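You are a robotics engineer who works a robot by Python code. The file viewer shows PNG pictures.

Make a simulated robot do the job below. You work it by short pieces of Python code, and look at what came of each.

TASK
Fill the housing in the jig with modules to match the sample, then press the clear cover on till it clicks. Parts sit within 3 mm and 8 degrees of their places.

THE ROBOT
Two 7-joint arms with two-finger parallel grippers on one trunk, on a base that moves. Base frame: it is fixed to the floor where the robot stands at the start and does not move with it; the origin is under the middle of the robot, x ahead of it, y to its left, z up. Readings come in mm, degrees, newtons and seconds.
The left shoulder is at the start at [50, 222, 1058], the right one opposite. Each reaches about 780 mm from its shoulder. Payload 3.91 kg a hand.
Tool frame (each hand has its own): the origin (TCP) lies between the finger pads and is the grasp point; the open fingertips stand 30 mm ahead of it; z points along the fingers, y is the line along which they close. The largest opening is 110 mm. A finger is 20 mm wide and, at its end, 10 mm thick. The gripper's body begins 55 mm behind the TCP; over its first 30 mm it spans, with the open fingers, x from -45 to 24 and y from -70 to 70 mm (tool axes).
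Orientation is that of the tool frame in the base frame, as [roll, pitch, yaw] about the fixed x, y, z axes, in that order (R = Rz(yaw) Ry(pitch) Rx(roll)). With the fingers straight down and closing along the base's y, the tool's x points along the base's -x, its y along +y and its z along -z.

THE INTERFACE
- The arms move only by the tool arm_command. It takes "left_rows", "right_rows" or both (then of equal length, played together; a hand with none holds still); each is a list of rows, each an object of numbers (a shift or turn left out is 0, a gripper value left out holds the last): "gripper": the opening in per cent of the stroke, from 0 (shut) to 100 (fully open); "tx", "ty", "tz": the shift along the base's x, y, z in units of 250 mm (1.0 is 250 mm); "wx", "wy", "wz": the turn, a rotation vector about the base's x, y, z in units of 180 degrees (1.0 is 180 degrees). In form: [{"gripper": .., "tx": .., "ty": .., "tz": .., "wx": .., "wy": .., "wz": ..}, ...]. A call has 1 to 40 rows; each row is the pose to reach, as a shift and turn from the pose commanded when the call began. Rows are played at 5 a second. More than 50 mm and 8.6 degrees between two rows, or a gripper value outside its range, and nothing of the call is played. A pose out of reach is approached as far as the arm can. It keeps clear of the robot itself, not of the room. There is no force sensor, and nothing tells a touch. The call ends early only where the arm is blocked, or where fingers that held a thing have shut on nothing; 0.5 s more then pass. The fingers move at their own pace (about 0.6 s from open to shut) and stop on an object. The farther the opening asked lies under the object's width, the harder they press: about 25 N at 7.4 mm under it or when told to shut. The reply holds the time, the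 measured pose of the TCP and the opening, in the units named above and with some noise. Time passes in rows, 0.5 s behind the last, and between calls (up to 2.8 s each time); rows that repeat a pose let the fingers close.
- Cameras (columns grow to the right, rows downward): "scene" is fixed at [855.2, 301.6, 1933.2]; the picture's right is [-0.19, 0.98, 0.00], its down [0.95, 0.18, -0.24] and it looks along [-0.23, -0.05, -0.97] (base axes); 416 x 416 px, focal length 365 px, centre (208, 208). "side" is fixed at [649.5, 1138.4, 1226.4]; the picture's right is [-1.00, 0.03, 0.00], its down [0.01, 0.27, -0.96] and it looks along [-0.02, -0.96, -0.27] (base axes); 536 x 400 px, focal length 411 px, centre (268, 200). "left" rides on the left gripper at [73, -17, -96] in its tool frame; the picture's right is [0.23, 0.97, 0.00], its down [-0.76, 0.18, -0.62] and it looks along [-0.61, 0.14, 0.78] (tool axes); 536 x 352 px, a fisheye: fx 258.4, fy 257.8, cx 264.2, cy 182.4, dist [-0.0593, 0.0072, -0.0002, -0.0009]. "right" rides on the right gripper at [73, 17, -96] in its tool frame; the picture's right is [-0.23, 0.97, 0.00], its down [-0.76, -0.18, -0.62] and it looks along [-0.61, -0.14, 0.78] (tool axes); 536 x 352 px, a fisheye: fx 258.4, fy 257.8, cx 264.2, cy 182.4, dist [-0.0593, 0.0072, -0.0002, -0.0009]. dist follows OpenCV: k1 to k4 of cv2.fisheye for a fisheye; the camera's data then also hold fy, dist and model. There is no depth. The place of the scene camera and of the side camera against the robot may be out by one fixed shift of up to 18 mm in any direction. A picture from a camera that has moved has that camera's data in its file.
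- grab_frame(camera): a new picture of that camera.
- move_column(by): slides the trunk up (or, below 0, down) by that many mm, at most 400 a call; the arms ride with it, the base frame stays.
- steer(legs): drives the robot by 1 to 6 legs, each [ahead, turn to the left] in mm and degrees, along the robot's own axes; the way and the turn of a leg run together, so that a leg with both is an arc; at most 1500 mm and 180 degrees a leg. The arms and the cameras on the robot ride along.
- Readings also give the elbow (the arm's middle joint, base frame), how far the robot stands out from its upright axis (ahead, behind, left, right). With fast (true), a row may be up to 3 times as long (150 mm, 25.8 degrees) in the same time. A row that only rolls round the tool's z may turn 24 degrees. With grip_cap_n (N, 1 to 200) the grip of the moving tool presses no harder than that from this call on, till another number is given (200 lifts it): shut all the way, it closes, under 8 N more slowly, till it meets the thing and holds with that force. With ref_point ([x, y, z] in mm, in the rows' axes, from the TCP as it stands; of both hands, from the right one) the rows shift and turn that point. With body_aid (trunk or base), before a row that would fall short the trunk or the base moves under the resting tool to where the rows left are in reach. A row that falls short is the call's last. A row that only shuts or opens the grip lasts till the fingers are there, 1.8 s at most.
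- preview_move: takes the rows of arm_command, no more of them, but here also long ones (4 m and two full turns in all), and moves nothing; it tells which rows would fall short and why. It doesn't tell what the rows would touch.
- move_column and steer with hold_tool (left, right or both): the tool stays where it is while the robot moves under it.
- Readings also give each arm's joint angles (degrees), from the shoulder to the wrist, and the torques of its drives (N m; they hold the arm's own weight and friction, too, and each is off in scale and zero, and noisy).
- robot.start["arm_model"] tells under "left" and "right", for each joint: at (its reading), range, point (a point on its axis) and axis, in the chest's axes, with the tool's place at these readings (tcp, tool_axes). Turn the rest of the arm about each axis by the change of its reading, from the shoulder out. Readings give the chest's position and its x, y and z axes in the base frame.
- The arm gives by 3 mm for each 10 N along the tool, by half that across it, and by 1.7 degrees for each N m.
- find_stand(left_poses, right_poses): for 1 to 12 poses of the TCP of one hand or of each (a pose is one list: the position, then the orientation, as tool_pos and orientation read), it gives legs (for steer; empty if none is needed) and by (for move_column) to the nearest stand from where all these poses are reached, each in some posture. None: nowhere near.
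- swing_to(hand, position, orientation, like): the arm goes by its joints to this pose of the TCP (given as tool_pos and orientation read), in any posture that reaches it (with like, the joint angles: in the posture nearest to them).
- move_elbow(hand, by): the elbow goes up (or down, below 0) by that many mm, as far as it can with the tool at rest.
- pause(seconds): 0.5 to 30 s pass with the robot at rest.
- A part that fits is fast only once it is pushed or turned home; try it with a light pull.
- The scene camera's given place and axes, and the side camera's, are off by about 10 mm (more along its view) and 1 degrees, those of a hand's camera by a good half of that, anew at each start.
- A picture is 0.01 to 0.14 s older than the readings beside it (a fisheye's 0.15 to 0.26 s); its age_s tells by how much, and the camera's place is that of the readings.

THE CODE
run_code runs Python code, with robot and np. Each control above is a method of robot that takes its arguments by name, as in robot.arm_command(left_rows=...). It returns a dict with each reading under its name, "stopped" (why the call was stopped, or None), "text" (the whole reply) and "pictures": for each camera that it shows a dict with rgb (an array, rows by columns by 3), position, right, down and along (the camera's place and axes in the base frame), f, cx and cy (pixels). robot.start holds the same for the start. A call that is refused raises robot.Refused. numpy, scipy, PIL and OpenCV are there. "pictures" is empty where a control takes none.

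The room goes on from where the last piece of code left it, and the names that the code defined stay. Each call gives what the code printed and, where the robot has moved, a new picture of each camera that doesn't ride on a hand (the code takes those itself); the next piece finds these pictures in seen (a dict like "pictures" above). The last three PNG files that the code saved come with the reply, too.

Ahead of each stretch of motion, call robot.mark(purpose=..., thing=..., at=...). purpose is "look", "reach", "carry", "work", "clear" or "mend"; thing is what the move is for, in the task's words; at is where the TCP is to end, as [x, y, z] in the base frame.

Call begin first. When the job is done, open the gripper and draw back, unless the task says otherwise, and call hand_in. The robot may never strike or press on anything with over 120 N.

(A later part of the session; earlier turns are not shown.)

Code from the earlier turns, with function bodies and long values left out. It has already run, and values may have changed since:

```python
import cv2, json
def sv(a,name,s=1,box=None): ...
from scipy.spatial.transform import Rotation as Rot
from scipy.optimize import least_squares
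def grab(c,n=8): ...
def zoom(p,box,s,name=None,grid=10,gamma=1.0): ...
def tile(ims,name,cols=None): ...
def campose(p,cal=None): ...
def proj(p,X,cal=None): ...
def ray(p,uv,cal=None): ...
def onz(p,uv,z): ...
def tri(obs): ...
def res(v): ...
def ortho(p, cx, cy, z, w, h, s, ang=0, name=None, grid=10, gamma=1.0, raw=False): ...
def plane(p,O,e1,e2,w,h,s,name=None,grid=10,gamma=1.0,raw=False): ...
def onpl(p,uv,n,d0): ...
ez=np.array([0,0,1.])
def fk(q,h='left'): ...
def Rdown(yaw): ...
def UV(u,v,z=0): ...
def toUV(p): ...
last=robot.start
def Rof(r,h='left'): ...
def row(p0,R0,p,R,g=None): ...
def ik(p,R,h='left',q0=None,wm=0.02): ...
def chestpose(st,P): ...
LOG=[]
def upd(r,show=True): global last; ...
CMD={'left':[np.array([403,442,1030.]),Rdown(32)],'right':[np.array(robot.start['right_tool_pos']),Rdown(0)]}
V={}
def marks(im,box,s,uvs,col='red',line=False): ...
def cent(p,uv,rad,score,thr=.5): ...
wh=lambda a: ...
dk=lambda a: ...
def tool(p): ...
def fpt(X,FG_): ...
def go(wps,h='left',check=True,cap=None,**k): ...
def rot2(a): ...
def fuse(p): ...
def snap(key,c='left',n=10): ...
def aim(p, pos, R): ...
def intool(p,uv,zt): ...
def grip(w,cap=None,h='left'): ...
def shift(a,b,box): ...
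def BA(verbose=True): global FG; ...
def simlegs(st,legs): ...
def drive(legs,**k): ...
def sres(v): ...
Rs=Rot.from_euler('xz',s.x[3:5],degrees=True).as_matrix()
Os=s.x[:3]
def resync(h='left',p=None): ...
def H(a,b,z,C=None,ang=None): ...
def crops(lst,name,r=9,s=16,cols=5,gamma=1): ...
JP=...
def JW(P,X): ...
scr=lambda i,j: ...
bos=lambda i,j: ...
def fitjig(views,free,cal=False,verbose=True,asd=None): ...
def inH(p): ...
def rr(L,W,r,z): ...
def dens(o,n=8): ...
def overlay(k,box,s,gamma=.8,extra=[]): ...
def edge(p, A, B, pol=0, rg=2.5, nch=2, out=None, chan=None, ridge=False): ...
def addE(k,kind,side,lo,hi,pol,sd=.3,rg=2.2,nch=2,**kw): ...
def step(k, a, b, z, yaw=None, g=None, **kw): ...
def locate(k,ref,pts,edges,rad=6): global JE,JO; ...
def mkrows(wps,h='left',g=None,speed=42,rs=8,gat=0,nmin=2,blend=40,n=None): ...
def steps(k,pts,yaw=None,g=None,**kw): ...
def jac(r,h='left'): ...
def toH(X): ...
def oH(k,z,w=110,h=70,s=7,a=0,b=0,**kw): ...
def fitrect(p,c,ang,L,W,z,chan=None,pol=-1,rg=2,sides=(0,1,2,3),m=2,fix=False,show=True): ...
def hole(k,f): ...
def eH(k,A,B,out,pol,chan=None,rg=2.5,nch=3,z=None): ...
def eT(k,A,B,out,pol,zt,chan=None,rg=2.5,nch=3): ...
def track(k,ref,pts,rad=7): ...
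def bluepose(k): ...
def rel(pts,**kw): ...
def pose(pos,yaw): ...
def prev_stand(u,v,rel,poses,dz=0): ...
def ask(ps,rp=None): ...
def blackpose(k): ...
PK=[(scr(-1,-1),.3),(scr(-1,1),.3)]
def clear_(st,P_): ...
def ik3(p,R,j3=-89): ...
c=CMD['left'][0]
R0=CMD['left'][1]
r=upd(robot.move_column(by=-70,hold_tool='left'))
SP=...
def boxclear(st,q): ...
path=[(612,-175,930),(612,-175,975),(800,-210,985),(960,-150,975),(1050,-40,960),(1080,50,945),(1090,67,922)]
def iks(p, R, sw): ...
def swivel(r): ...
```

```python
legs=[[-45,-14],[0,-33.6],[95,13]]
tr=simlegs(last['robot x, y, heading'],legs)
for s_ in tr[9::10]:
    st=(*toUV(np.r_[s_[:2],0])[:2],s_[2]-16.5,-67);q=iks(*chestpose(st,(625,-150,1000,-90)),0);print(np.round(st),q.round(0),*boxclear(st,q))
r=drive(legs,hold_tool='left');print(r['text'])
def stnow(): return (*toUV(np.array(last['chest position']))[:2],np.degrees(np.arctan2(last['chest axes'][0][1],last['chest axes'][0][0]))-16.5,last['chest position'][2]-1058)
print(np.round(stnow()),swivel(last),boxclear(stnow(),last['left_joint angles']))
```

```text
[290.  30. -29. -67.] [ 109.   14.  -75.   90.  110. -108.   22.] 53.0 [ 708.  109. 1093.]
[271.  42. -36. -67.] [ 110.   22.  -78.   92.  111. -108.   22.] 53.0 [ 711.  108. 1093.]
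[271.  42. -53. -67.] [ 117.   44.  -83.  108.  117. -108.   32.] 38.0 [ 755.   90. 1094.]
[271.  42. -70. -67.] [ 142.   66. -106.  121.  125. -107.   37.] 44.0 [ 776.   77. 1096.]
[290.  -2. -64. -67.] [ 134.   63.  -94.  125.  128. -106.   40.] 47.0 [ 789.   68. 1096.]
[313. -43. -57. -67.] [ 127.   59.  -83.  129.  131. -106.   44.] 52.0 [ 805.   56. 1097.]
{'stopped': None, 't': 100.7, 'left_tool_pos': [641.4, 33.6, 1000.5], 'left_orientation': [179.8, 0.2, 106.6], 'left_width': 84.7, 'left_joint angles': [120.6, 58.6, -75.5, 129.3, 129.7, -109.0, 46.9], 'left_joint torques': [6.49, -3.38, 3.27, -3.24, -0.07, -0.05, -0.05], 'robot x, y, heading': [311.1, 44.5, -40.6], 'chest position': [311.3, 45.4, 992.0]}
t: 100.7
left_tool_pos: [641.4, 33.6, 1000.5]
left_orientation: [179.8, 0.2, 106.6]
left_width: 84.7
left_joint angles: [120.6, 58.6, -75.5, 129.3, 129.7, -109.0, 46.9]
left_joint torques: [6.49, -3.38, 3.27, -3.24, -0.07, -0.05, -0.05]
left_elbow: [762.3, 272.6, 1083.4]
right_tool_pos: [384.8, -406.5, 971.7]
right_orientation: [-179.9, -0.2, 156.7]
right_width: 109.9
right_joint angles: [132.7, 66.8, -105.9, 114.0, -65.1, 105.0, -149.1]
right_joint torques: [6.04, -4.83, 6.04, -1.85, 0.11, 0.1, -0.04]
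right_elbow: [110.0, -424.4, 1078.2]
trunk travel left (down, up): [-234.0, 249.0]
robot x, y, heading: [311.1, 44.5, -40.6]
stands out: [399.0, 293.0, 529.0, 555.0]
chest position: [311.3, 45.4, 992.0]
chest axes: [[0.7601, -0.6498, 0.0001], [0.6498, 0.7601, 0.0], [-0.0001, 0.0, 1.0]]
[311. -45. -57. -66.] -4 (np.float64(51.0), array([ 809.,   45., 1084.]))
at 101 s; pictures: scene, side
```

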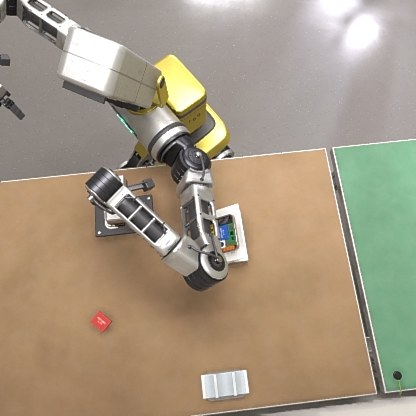

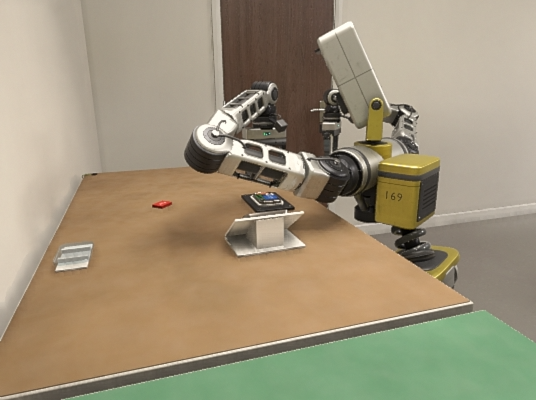

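```python
r=upd(robot.move_elbow(hand='left',by=70));print(swivel(last),boxclear(stnow(),last['left_joint angles']))
p=snap('v0',n=6);CMD['left']=[(p['tcam']+p['tp'])/2,p['tR']]
Rc_=Rdown(-73.2)
wp=[(UV(800,-205,985),Rc_),(UV(950,-150,972),Rc_),(UV(1035,-45,960),Rc_)]
print(robot.preview_move(left_rows=mkrows(wp+[(UV(1078,45,945),Rc_),(UV(1089,66,938),Rc_),(UV(1091,67,920),Rc_)]))['text'])
r=go(wp,blend=80)
print(swivel(last),boxclear(stnow(),last['left_joint angles']))
p=snap('v1');V['sv1']=grab('side',3)
zoom(p,(0,0,536,352),2,'a.png',grid=50);zoom(V['sv1'],(30,90,400,290),3.5,'b.png',grid=20)
```

```text
{'stopped': None, 't': 102.2, 'left_tool_pos': [641.5, 33.6, 1000.6], 'left_orientation': [179.8, 0.2, 106.6], 'left_width': 84.7, 'left_joint angles': [155.3, 56.9, -114.4, 129.1, 135.4, -95.1, 33.8], 'left_joint torques': [5.26, -4.9, 3.25, -4.1, 0.01, -0.21, -0.03], 'robot x, y, heading': [311.2, 44.4, -40.6], 'chest position': [310.6, 45.5, 990.4]}
16 (np.float64(65.0), array([ 770.,   96., 1148.]))
v0 cam [640.97  33.17 999.73] read [ 641.5   33.6 1000.6] cmd [ 641.86   33.69 1000.  ]
every row is in reach
{'stopped': None, 't': 105.7, 'left_tool_pos': [1005.1, 251.6, 959.5], 'left_orientation': [179.8, 0.2, 106.6], 'left_width': 84.7, 'left_joint angles': [134.6, 70.5, -122.2, 54.5, 95.2, -106.2, -52.0], 'left_joint torques': [8.48, -9.93, 3.84, 0.59, -0.1, -0.14, -0.11], 'robot x, y, heading': [311.2, 44.4, -40.6], 'chest position': [310.7, 45.0, 992.2]}
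-3 (np.float64(31.0), array([ 804.,  108., 1066.]))
v1 cam [1004.97  250.81  959.93] read [1005.1  251.6  959.5] cmd [1005.16  250.81  960.  ]
at 106 s; pictures: scene, side, a.png, b.png
```

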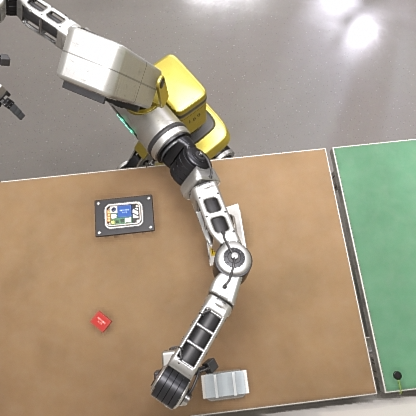

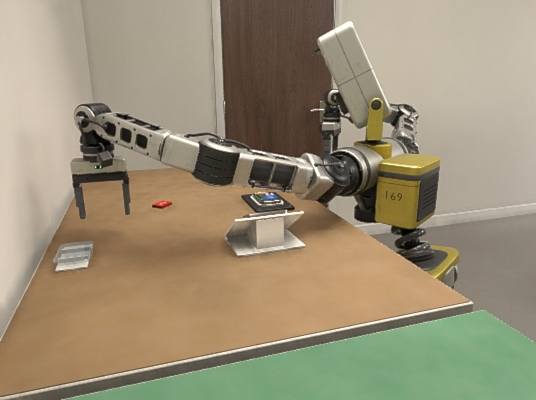

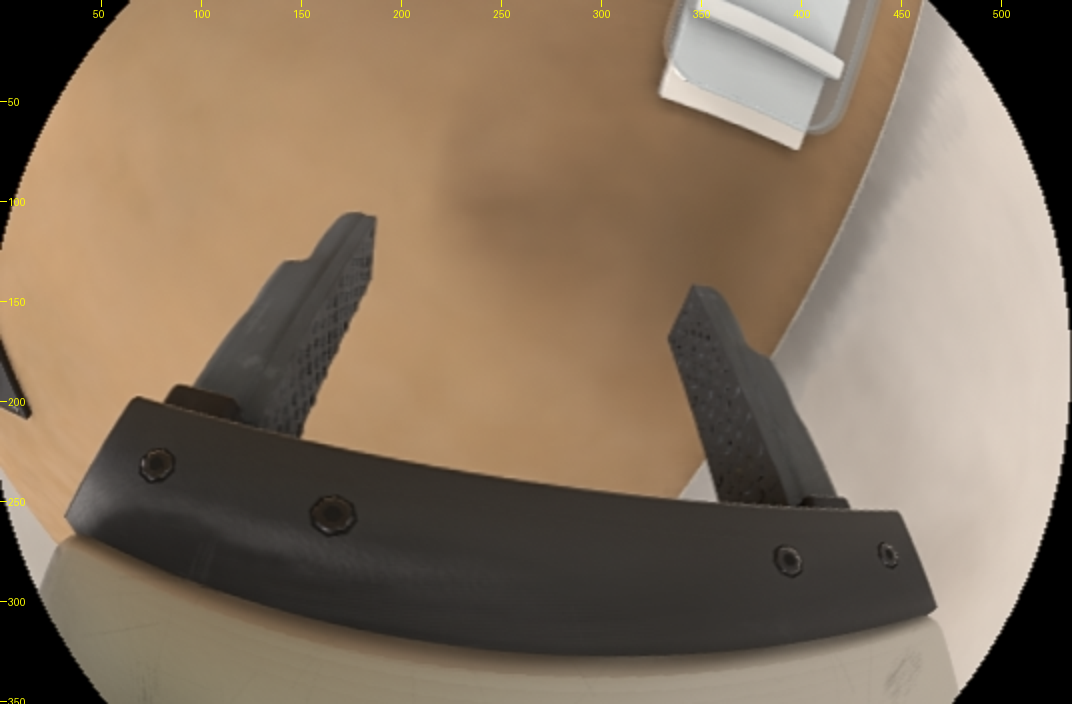

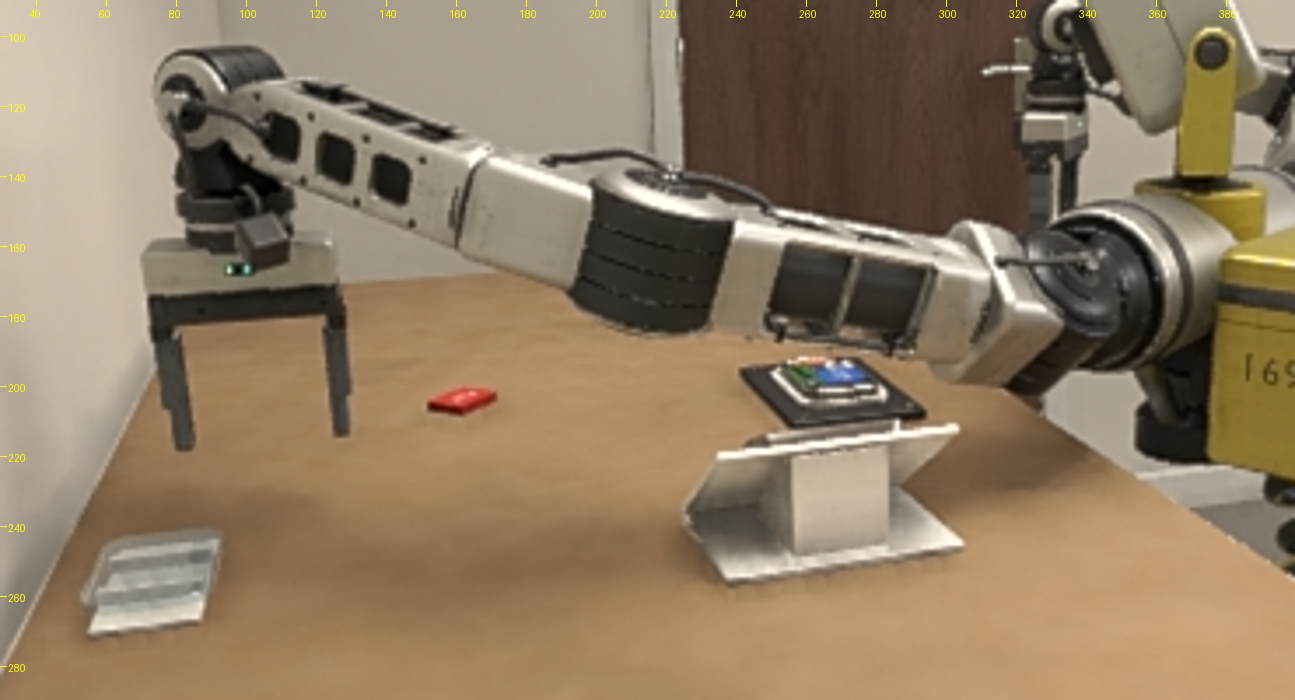

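```python
tile([ortho(V['v1'],1027,374,892.5,140,100,7,107,gamma=1.3),zoom(V['v1'],(320,0,450,85),7,gamma=1.3)],'a.png')
print([boxclear(stnow(),iks(*chestpose(stnow(),(1090,67,z,-90)),sw)) for z,sw in((938,-12),(920,-12),(920,-25))])
cv=np.array([1026.6,374])
r=go([(UV(1078,45,947),Rdown(-73)),([*cv,938],Rdown(-73))],speed=30,blend=25)
print(swivel(last),boxclear(stnow(),last['left_joint angles']))
p=snap('v2',n=20);V['sv2']=grab('side',4)
zoom(p,(160,30,380,210),6,'b.png',gamma=1.2);zoom(V['sv2'],(35,200,115,280),12,'c.png',grid=5)
```

```text
[(np.float64(33.0), array([ 812.,   85., 1054.])), (np.float64(25.0), array([ 811.,   99., 1042.])), (np.float64(22.0), array([ 814.,   95., 1032.]))]
{'stopped': None, 't': 107.7, 'left_tool_pos': [1026.3, 373.2, 937.5], 'left_orientation': [179.9, 0.0, 107.1], 'left_width': 84.7, 'left_joint angles': [127.4, 67.0, -124.8, 21.9, 94.8, -102.8, -81.2], 'left_joint torques': [6.89, -9.57, 1.85, 0.09, 0.0, -0.08, -0.13], 'robot x, y, heading': [311.2, 44.4, -40.6], 'chest position': [310.8, 45.4, 991.5]}
2 (np.float64(35.0), array([ 810.,   87., 1062.]))
v2 cam [1025.44  372.64  937.16] read [1026.3  373.2  937.5] cmd [1026.6  374.   938. ]
at 108 s; pictures: scene, side, a.png, b.png, c.png
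```

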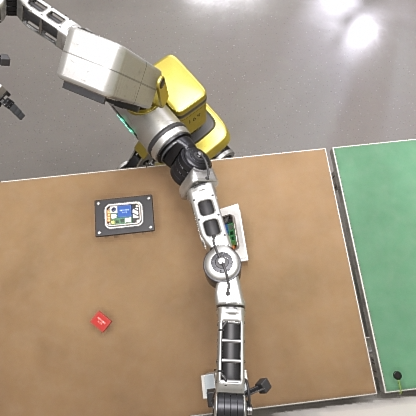

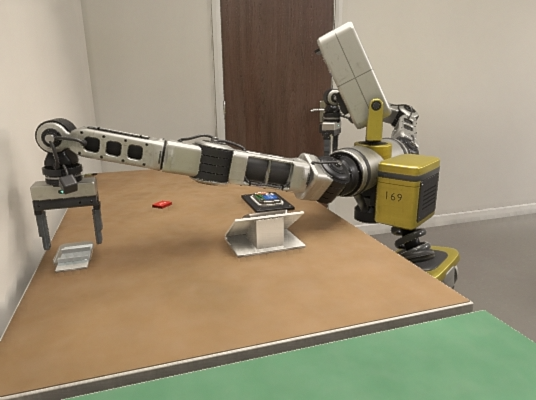

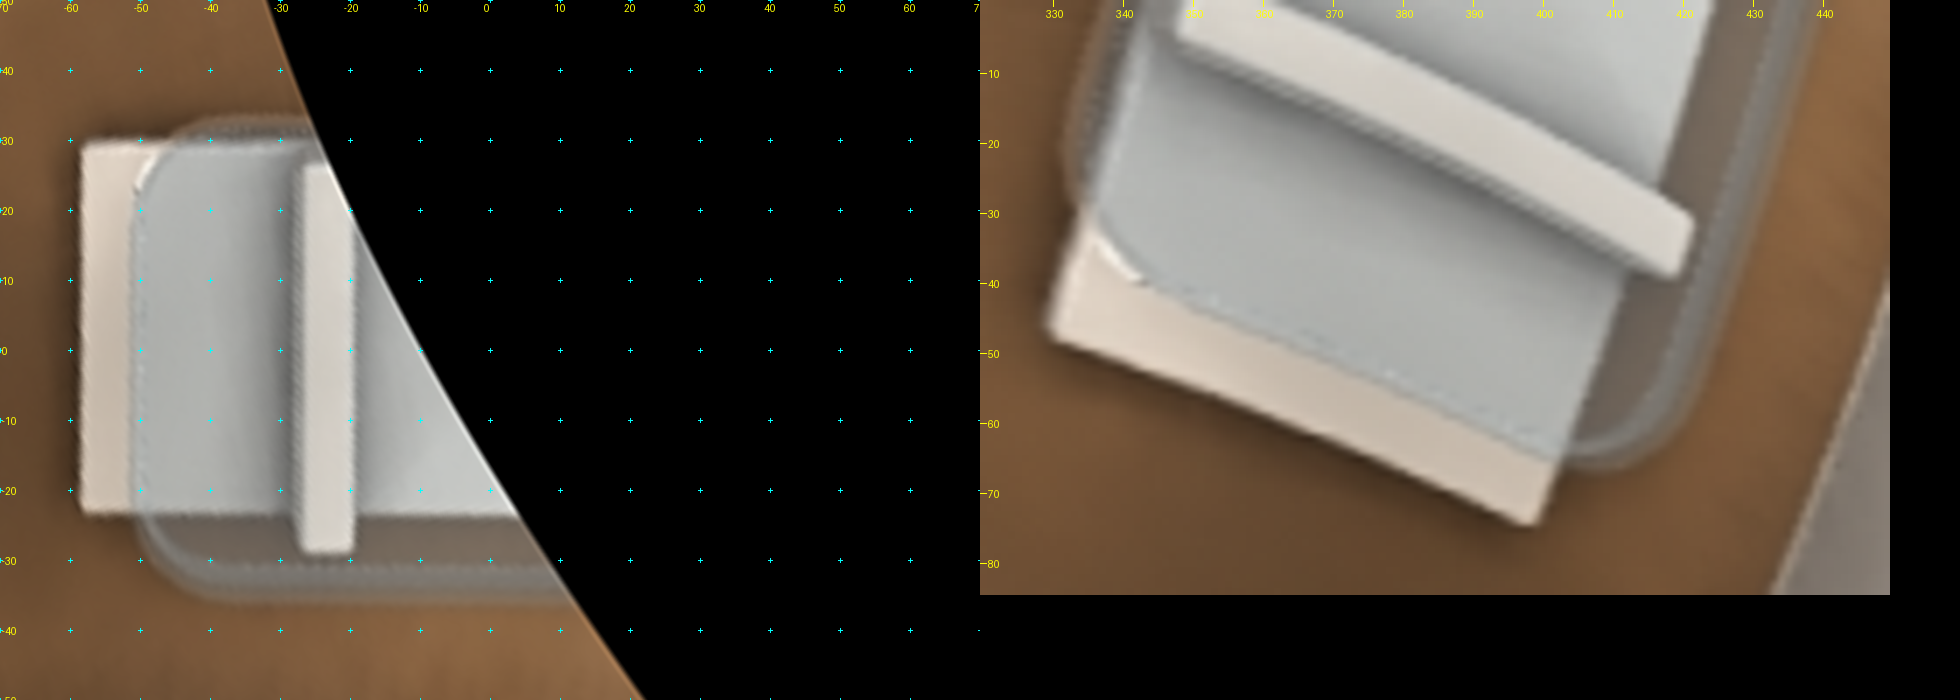

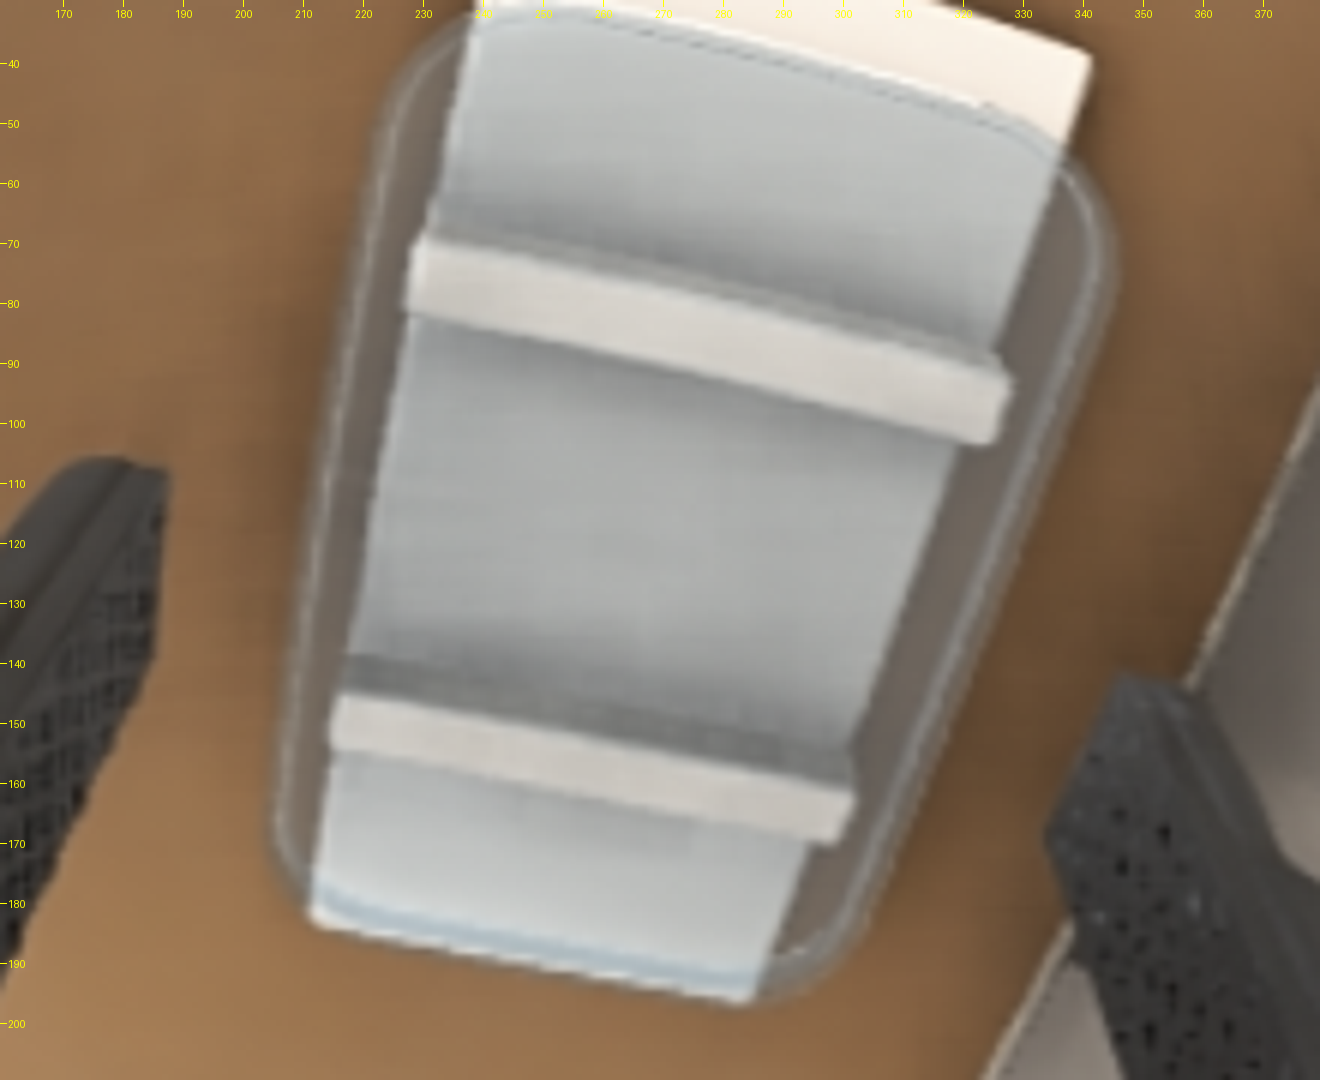

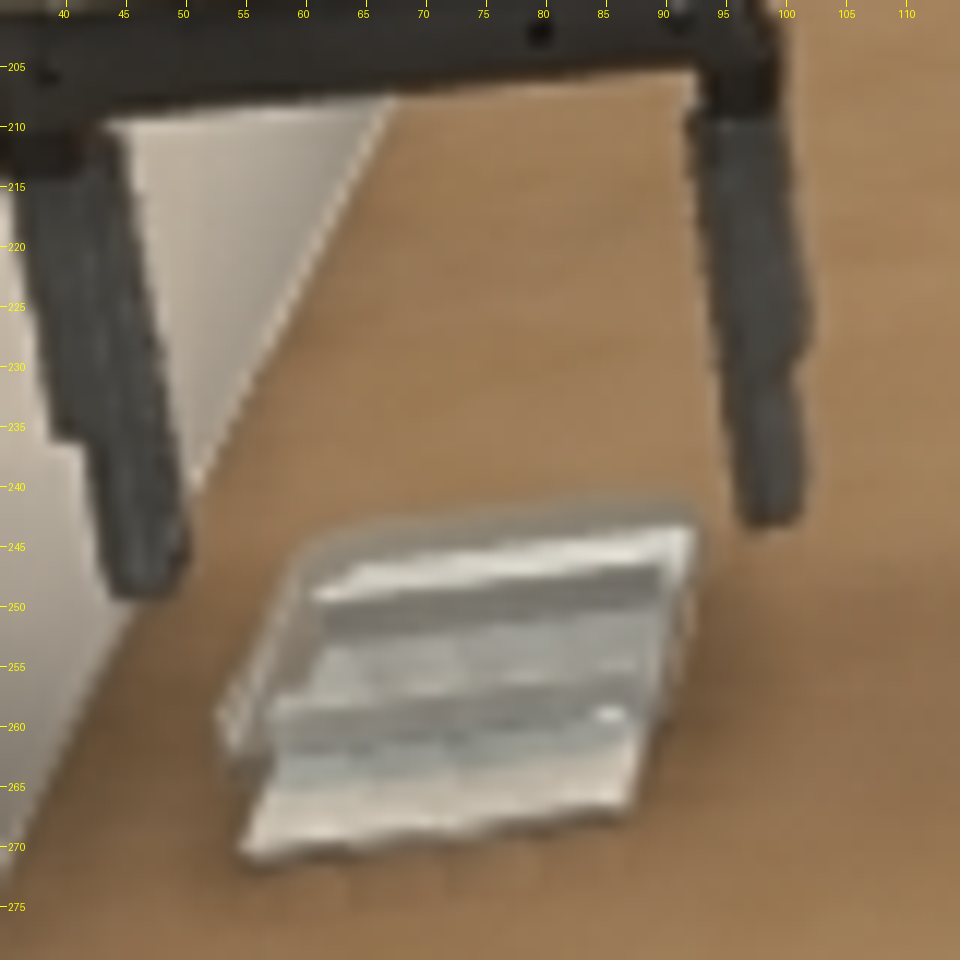

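```python
# fit the stand (rails and plate) to tie the three hand views together
pts={'v2':[((1,1,0),(228.6,69.7)),((1,0,0),(226.8,81.7)),((1,1,1),(328.3,92.6)),((1,0,1),(324.4,104.2)),((-1,0,0),(215.3,144.7)),((-1,1,0),(214.2,154.5)),((-1,0,1),(302.3,161.3)),((-1,1,1),(298.7,170.3))],
     'v1':[((-1,1,0),(347.3,5.2)),((-1,1,1),(419,39.6)),((-1,0,1),(421.8,30.6))],
     'o1':[((1,1,0),tuple(proj(V['o1'],np.r_[[1027,374]+rot2(107)@[27.8,28.8],893]))),((1,0,1),tuple(proj(V['o1'],np.r_[[1027,374]+rot2(107)@[20,-27.8],893]))),((-1,1,0),tuple(proj(V['o1'],np.r_[[1027,374]+rot2(107)@[-27,28.8],893]))),((-1,0,1),tuple(proj(V['o1'],np.r_[[1027,374]+rot2(107)@[-20,-27.8],893])))]}
ks=['v1','o1']
def rres(v):
    r=[]
    for i,k in enumerate(ks): V[k]['adj']=v[7+6*i:13+6*i];r.append(V[k]['adj']/np.array([1.2,1.2,.8,.15,.15,.3] if k=='v1' else [2.5,2.5,1,.15,.15,.4]))
    for k in pts:
        for (s,o,e),uv in pts[k]:
            X=np.r_[v[:2]+rot2(v[2])@[s*(v[4] if o else v[5]),-v[6] if e else v[6]],v[3]];r.append((proj(V[k],X)-uv)/.35)
    return np.concatenate(r)
s=least_squares(rres,np.r_[1027,374,107,892,27,20,28,np.zeros(12)]);print(s.x,np.sqrt(np.diag(np.linalg.inv(s.jac.T@s.jac)))[:7],np.sqrt(np.mean(s.fun**2)))
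CS=s.x[:7]
def enh(p,c,ang,z,w=124,h=84,s=7,grid=5):
    q=dict(p);a=p['rgb'];m=(a[...,2]+5)/(a[...,0]+5);g=a.mean(2);g=g-cv2.GaussianBlur(g,(0,0),4)
    q['rgb']=np.stack([(m-.45)*380,128+g*5,128+g*5],-1);return ortho(q,c[0],c[1],z,w,h,s,ang,grid=grid)
tile([enh(V[k],CS,CS[2]-180,z) for k,z in(('v2',CS[3]+2),('v2',CS[3]-4),('o1',CS[3]+2),('o1',CS[3]-4))],'a.png',2)
tile([enh(V['v1'],CS,CS[2]-180,z) for z in(CS[3]+2,CS[3]-4)],'b.png')
```

```text
[1026.22  374.96  106.96  892.56   27.55   20.25   27.62   -1.48    0.03   -0.19   -0.      0.07   -0.02    0.49    0.91   -0.34   -0.05    0.13    0.05] [0.34 0.53 0.11 1.29 0.27 0.22 0.27] 0.7437338333798322
at 108 s; pictures: a.png, b.png
```

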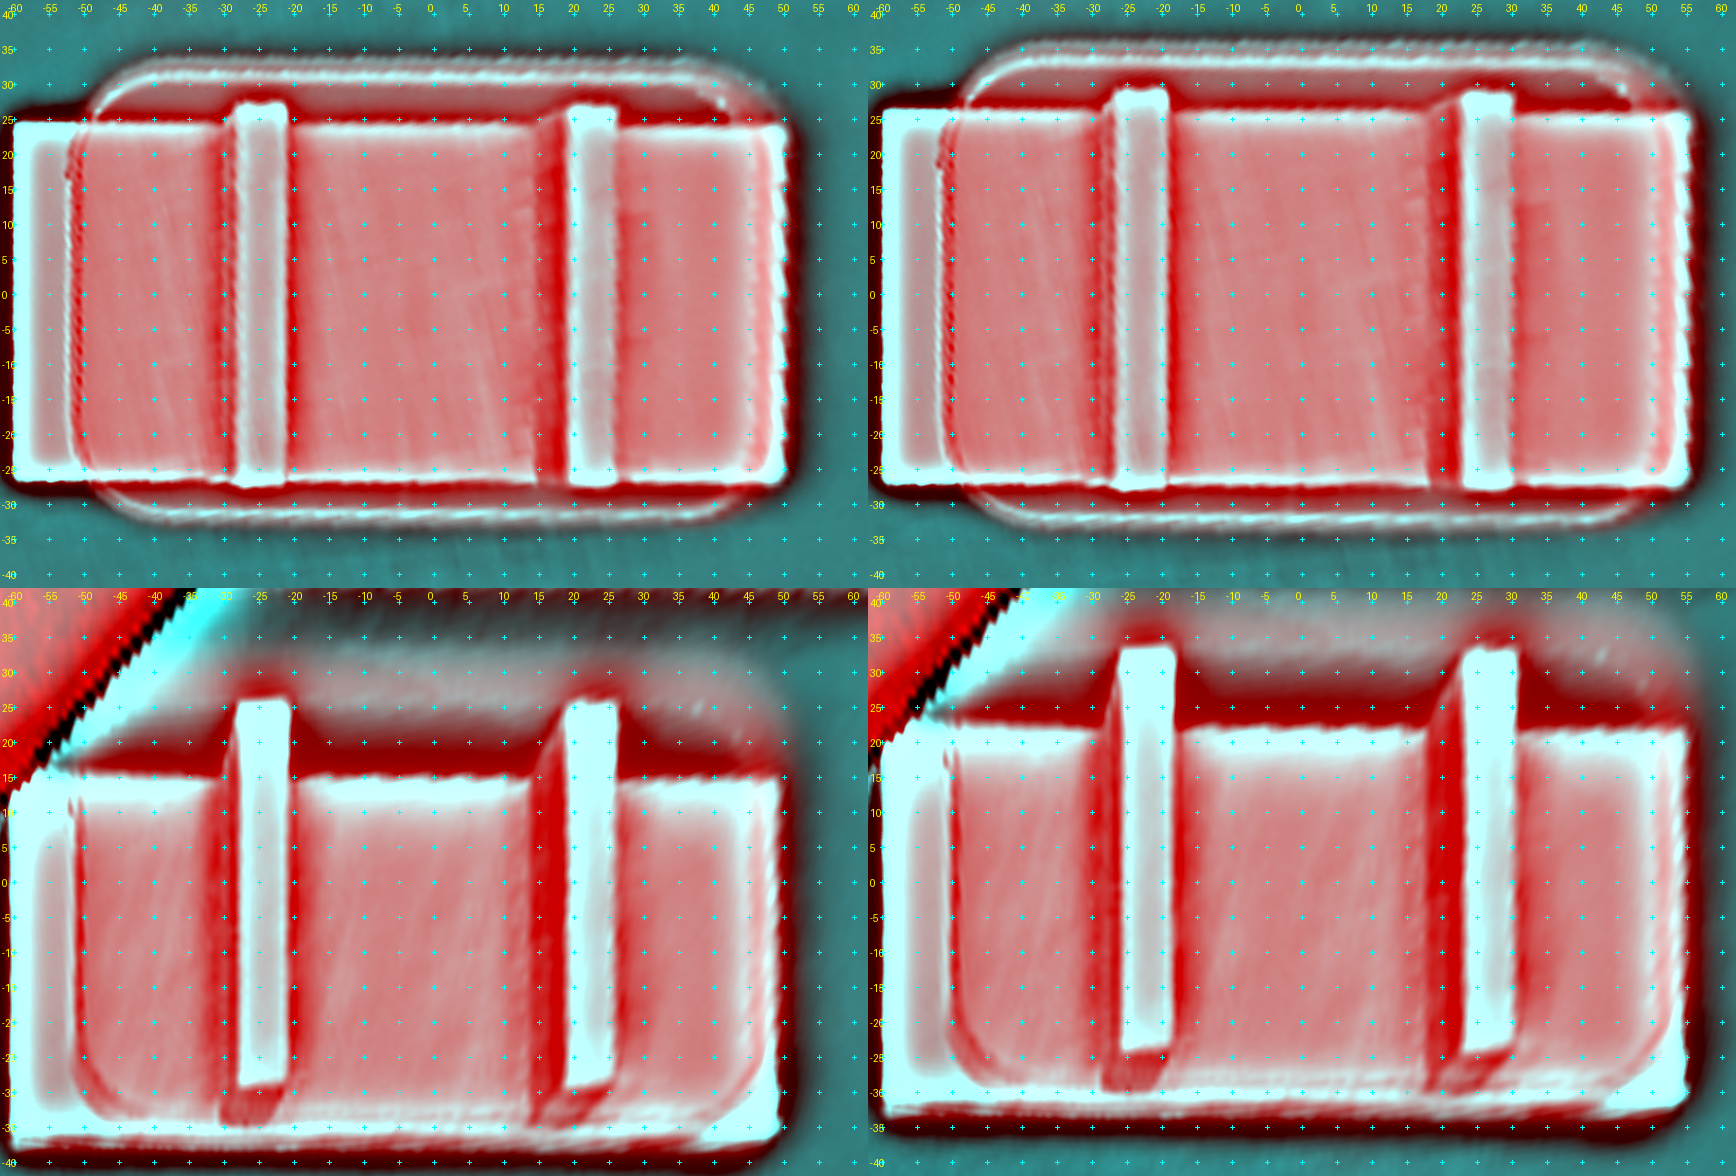

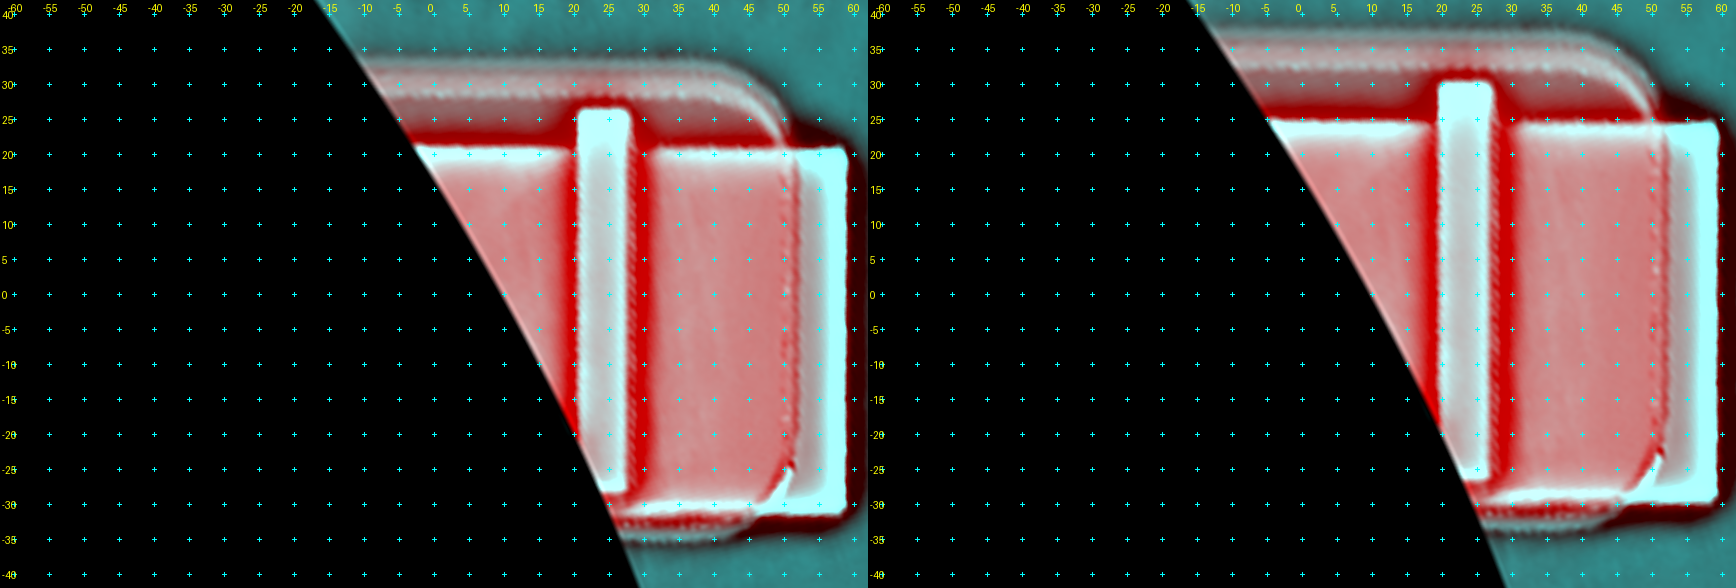

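```python
tg=aim(V['v2'],[CS[0],CS[1],919.3],Rdown(CS[2]-180-.1));print(tg[0])
r=go([tg],speed=12,g=76)
if r:
    print(swivel(last),boxclear(stnow(),last['left_joint angles']))
    grip(0,cap=18)
    p=snap('v3',n=20);V['sv3']=grab('side',4);t,R=tool(p)
    print(t,CS[3]+2)
    tile([zoom(p,(170,35,370,225),4),zoom(V['sv3'],(35,215,115,280),11,grid=5)],'a.png')
    yw=Rot.from_matrix(R@Rdown(0).T).as_euler('xyz',degrees=True)[2]
    tile([enh(p,t+R@[0,0,z],yw,t[2]-z) for z in(24.7,30.7)],'b.png')
```

```text
[1026.95  376.04  919.97]
{'stopped': None, 't': 109.0, 'left_tool_pos': [1026.5, 376.4, 919.8], 'left_orientation': [180.0, -0.1, 107.2], 'left_width': 75.5, 'left_joint angles': [126.6, 69.8, -124.2, 25.9, 94.6, -101.0, -79.4], 'left_joint torques': [7.27, -10.1, 2.17, 0.42, -0.04, -0.14, -0.06], 'robot x, y, heading': [311.2, 44.4, -40.6], 'chest position': [310.8, 45.4, 991.5]}
2 (np.float64(28.0), array([ 809.,   98., 1053.]))
{'stopped': None, 't': 110.3, 'left_tool_pos': [1027.1, 376.1, 918.4], 'left_orientation': [180.0, -0.2, 106.9], 'left_width': 66.8, 'left_joint angles': [126.6, 69.8, -124.1, 25.8, 94.4, -101.0, -79.8], 'left_joint torques': [6.86, -9.88, 2.29, 0.03, 0.0, -0.15, -0.04], 'robot x, y, heading': [311.2, 44.4, -40.6], 'chest position': [310.8, 45.4, 991.5]}
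v3 cam [1026.3   375.55  919.28] read [1027.1  376.1  918.4] cmd [1026.95  376.04  919.97]
[1026.7   375.83  918.84] 894.5599713822609
at 110 s; pictures: scene, side, a.png, b.png
```

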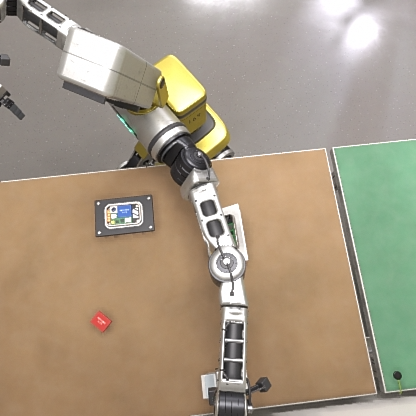

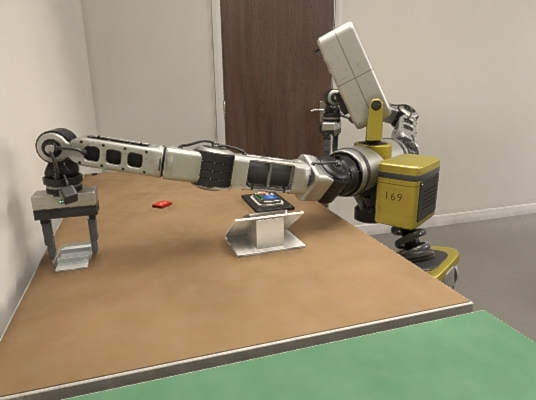

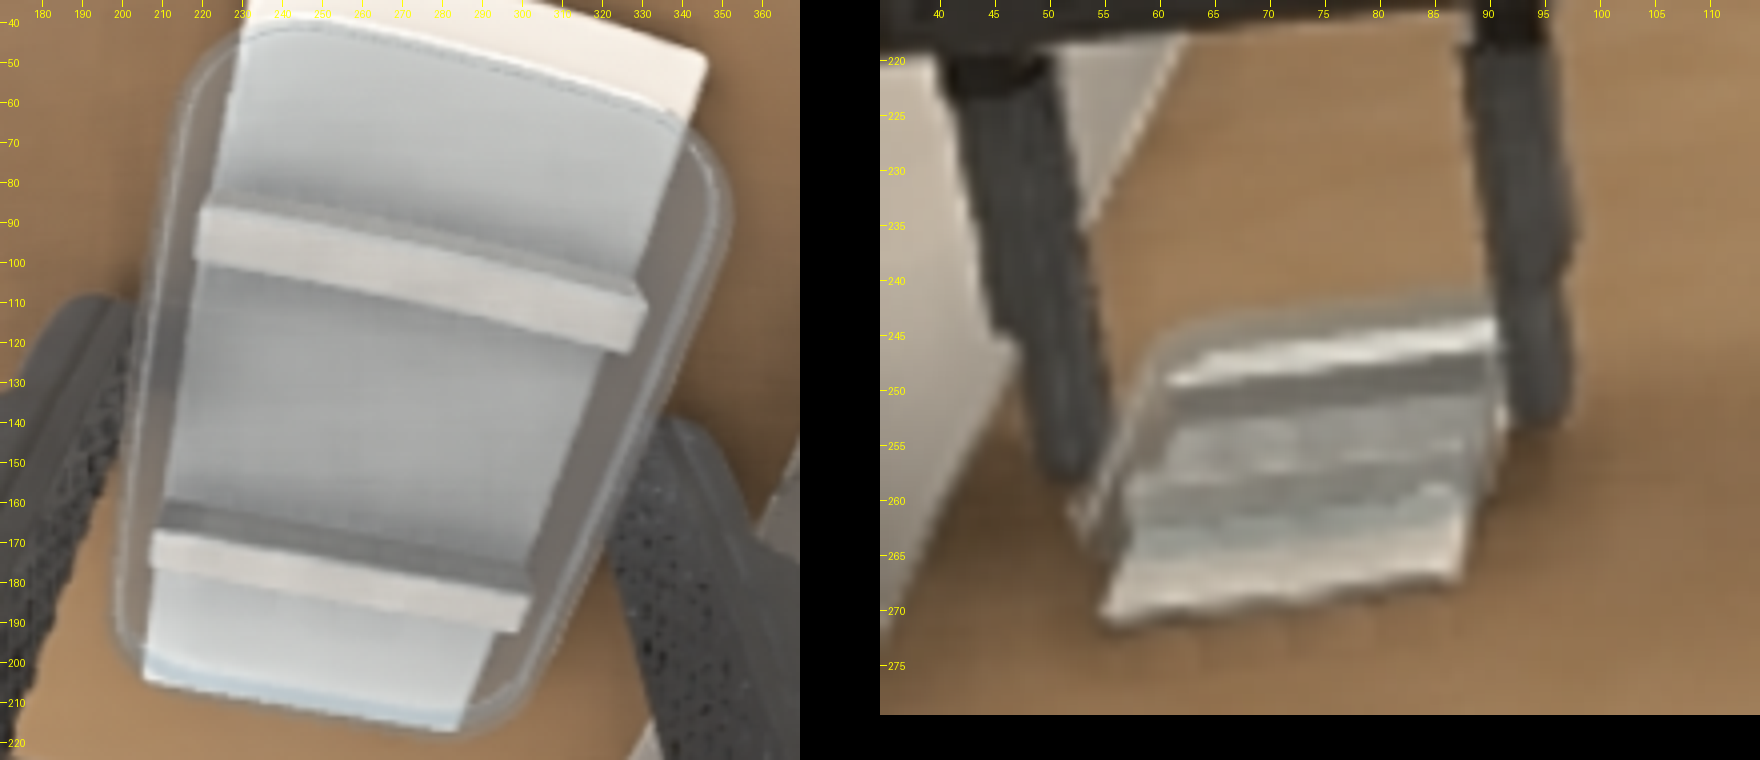

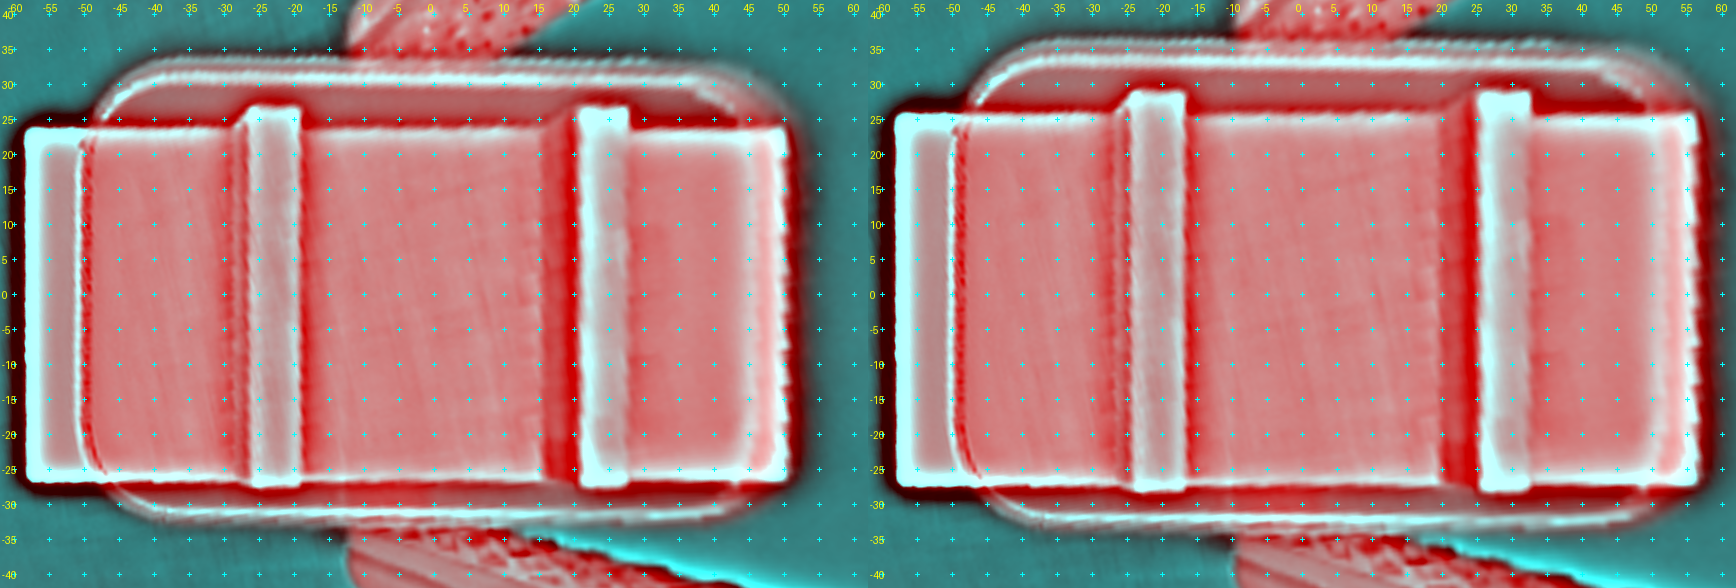

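```python
c=CMD['left'][0];R0=CMD['left'][1];Rt=Rdown(JP['ang']-.3);tg=JW(JP,[-1.5,-.2,937])
robot.mark(purpose='carry',thing='clear cover',at=[float(tg[0]),float(tg[1]),927])
r=go([(c+[0,0,16],R0),(UV(1078,45,947),R0),(UV(1035,-45,960),R0),(UV(950,-150,970),Rt),(UV(800,-200,972),Rt),([tg[0],tg[1],968],Rt),(tg,Rt)],blend=40)
if r:
    print(swivel(last),boxclear(stnow(),last['left_joint angles']))
    p=snap('v4',n=20);p['adj']=np.zeros(6)
    EV=[('plate','-b',-82,-10,1),('plate','+b',-82,-20,1)]
    locate('v4','k4',PK,EV,rad=6)
    zoom(p,(150,0,390,240),5,'a.png',gamma=.8);overlay('v4',(150,0,390,240),5).save('b.png')
```

```text
{'stopped': None, 't': 114.7, 'left_tool_pos': [635.1, 7.4, 935.1], 'left_orientation': [-180.0, -0.1, 106.9], 'left_width': 66.8, 'left_joint angles': [140.0, 54.8, -110.6, 135.0, 124.6, -86.7, 41.3], 'left_joint torques': [6.42, -4.27, 3.54, -3.31, 0.1, -0.13, -0.09], 'robot x, y, heading': [311.2, 44.4, -40.6], 'chest position': [311.0, 44.4, 992.8]}
17 (np.float64(66.0), array([ 788.,   55., 1131.]))
v4 cam [634.15   6.08 936.32] read [635.1   7.4 935.1] cmd [635.28   8.21 937.  ]
track [ 0.2  -3.55] 0.08; track [ 2.45 -0.6 ] 0.94; 
 rms 0.50
v4 [ 0.27  2.22 -0.7   0.03  0.02  0.31] (0.1,0.0)
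     plate-b[0.  0.1] plate+b[-0.2 -0.1]
v4 (array([ -2.49,   0.04, 934.96]), array([0.  , 0.04, 0.19]))
at 115 s; pictures: scene, side, a.png, b.png
```

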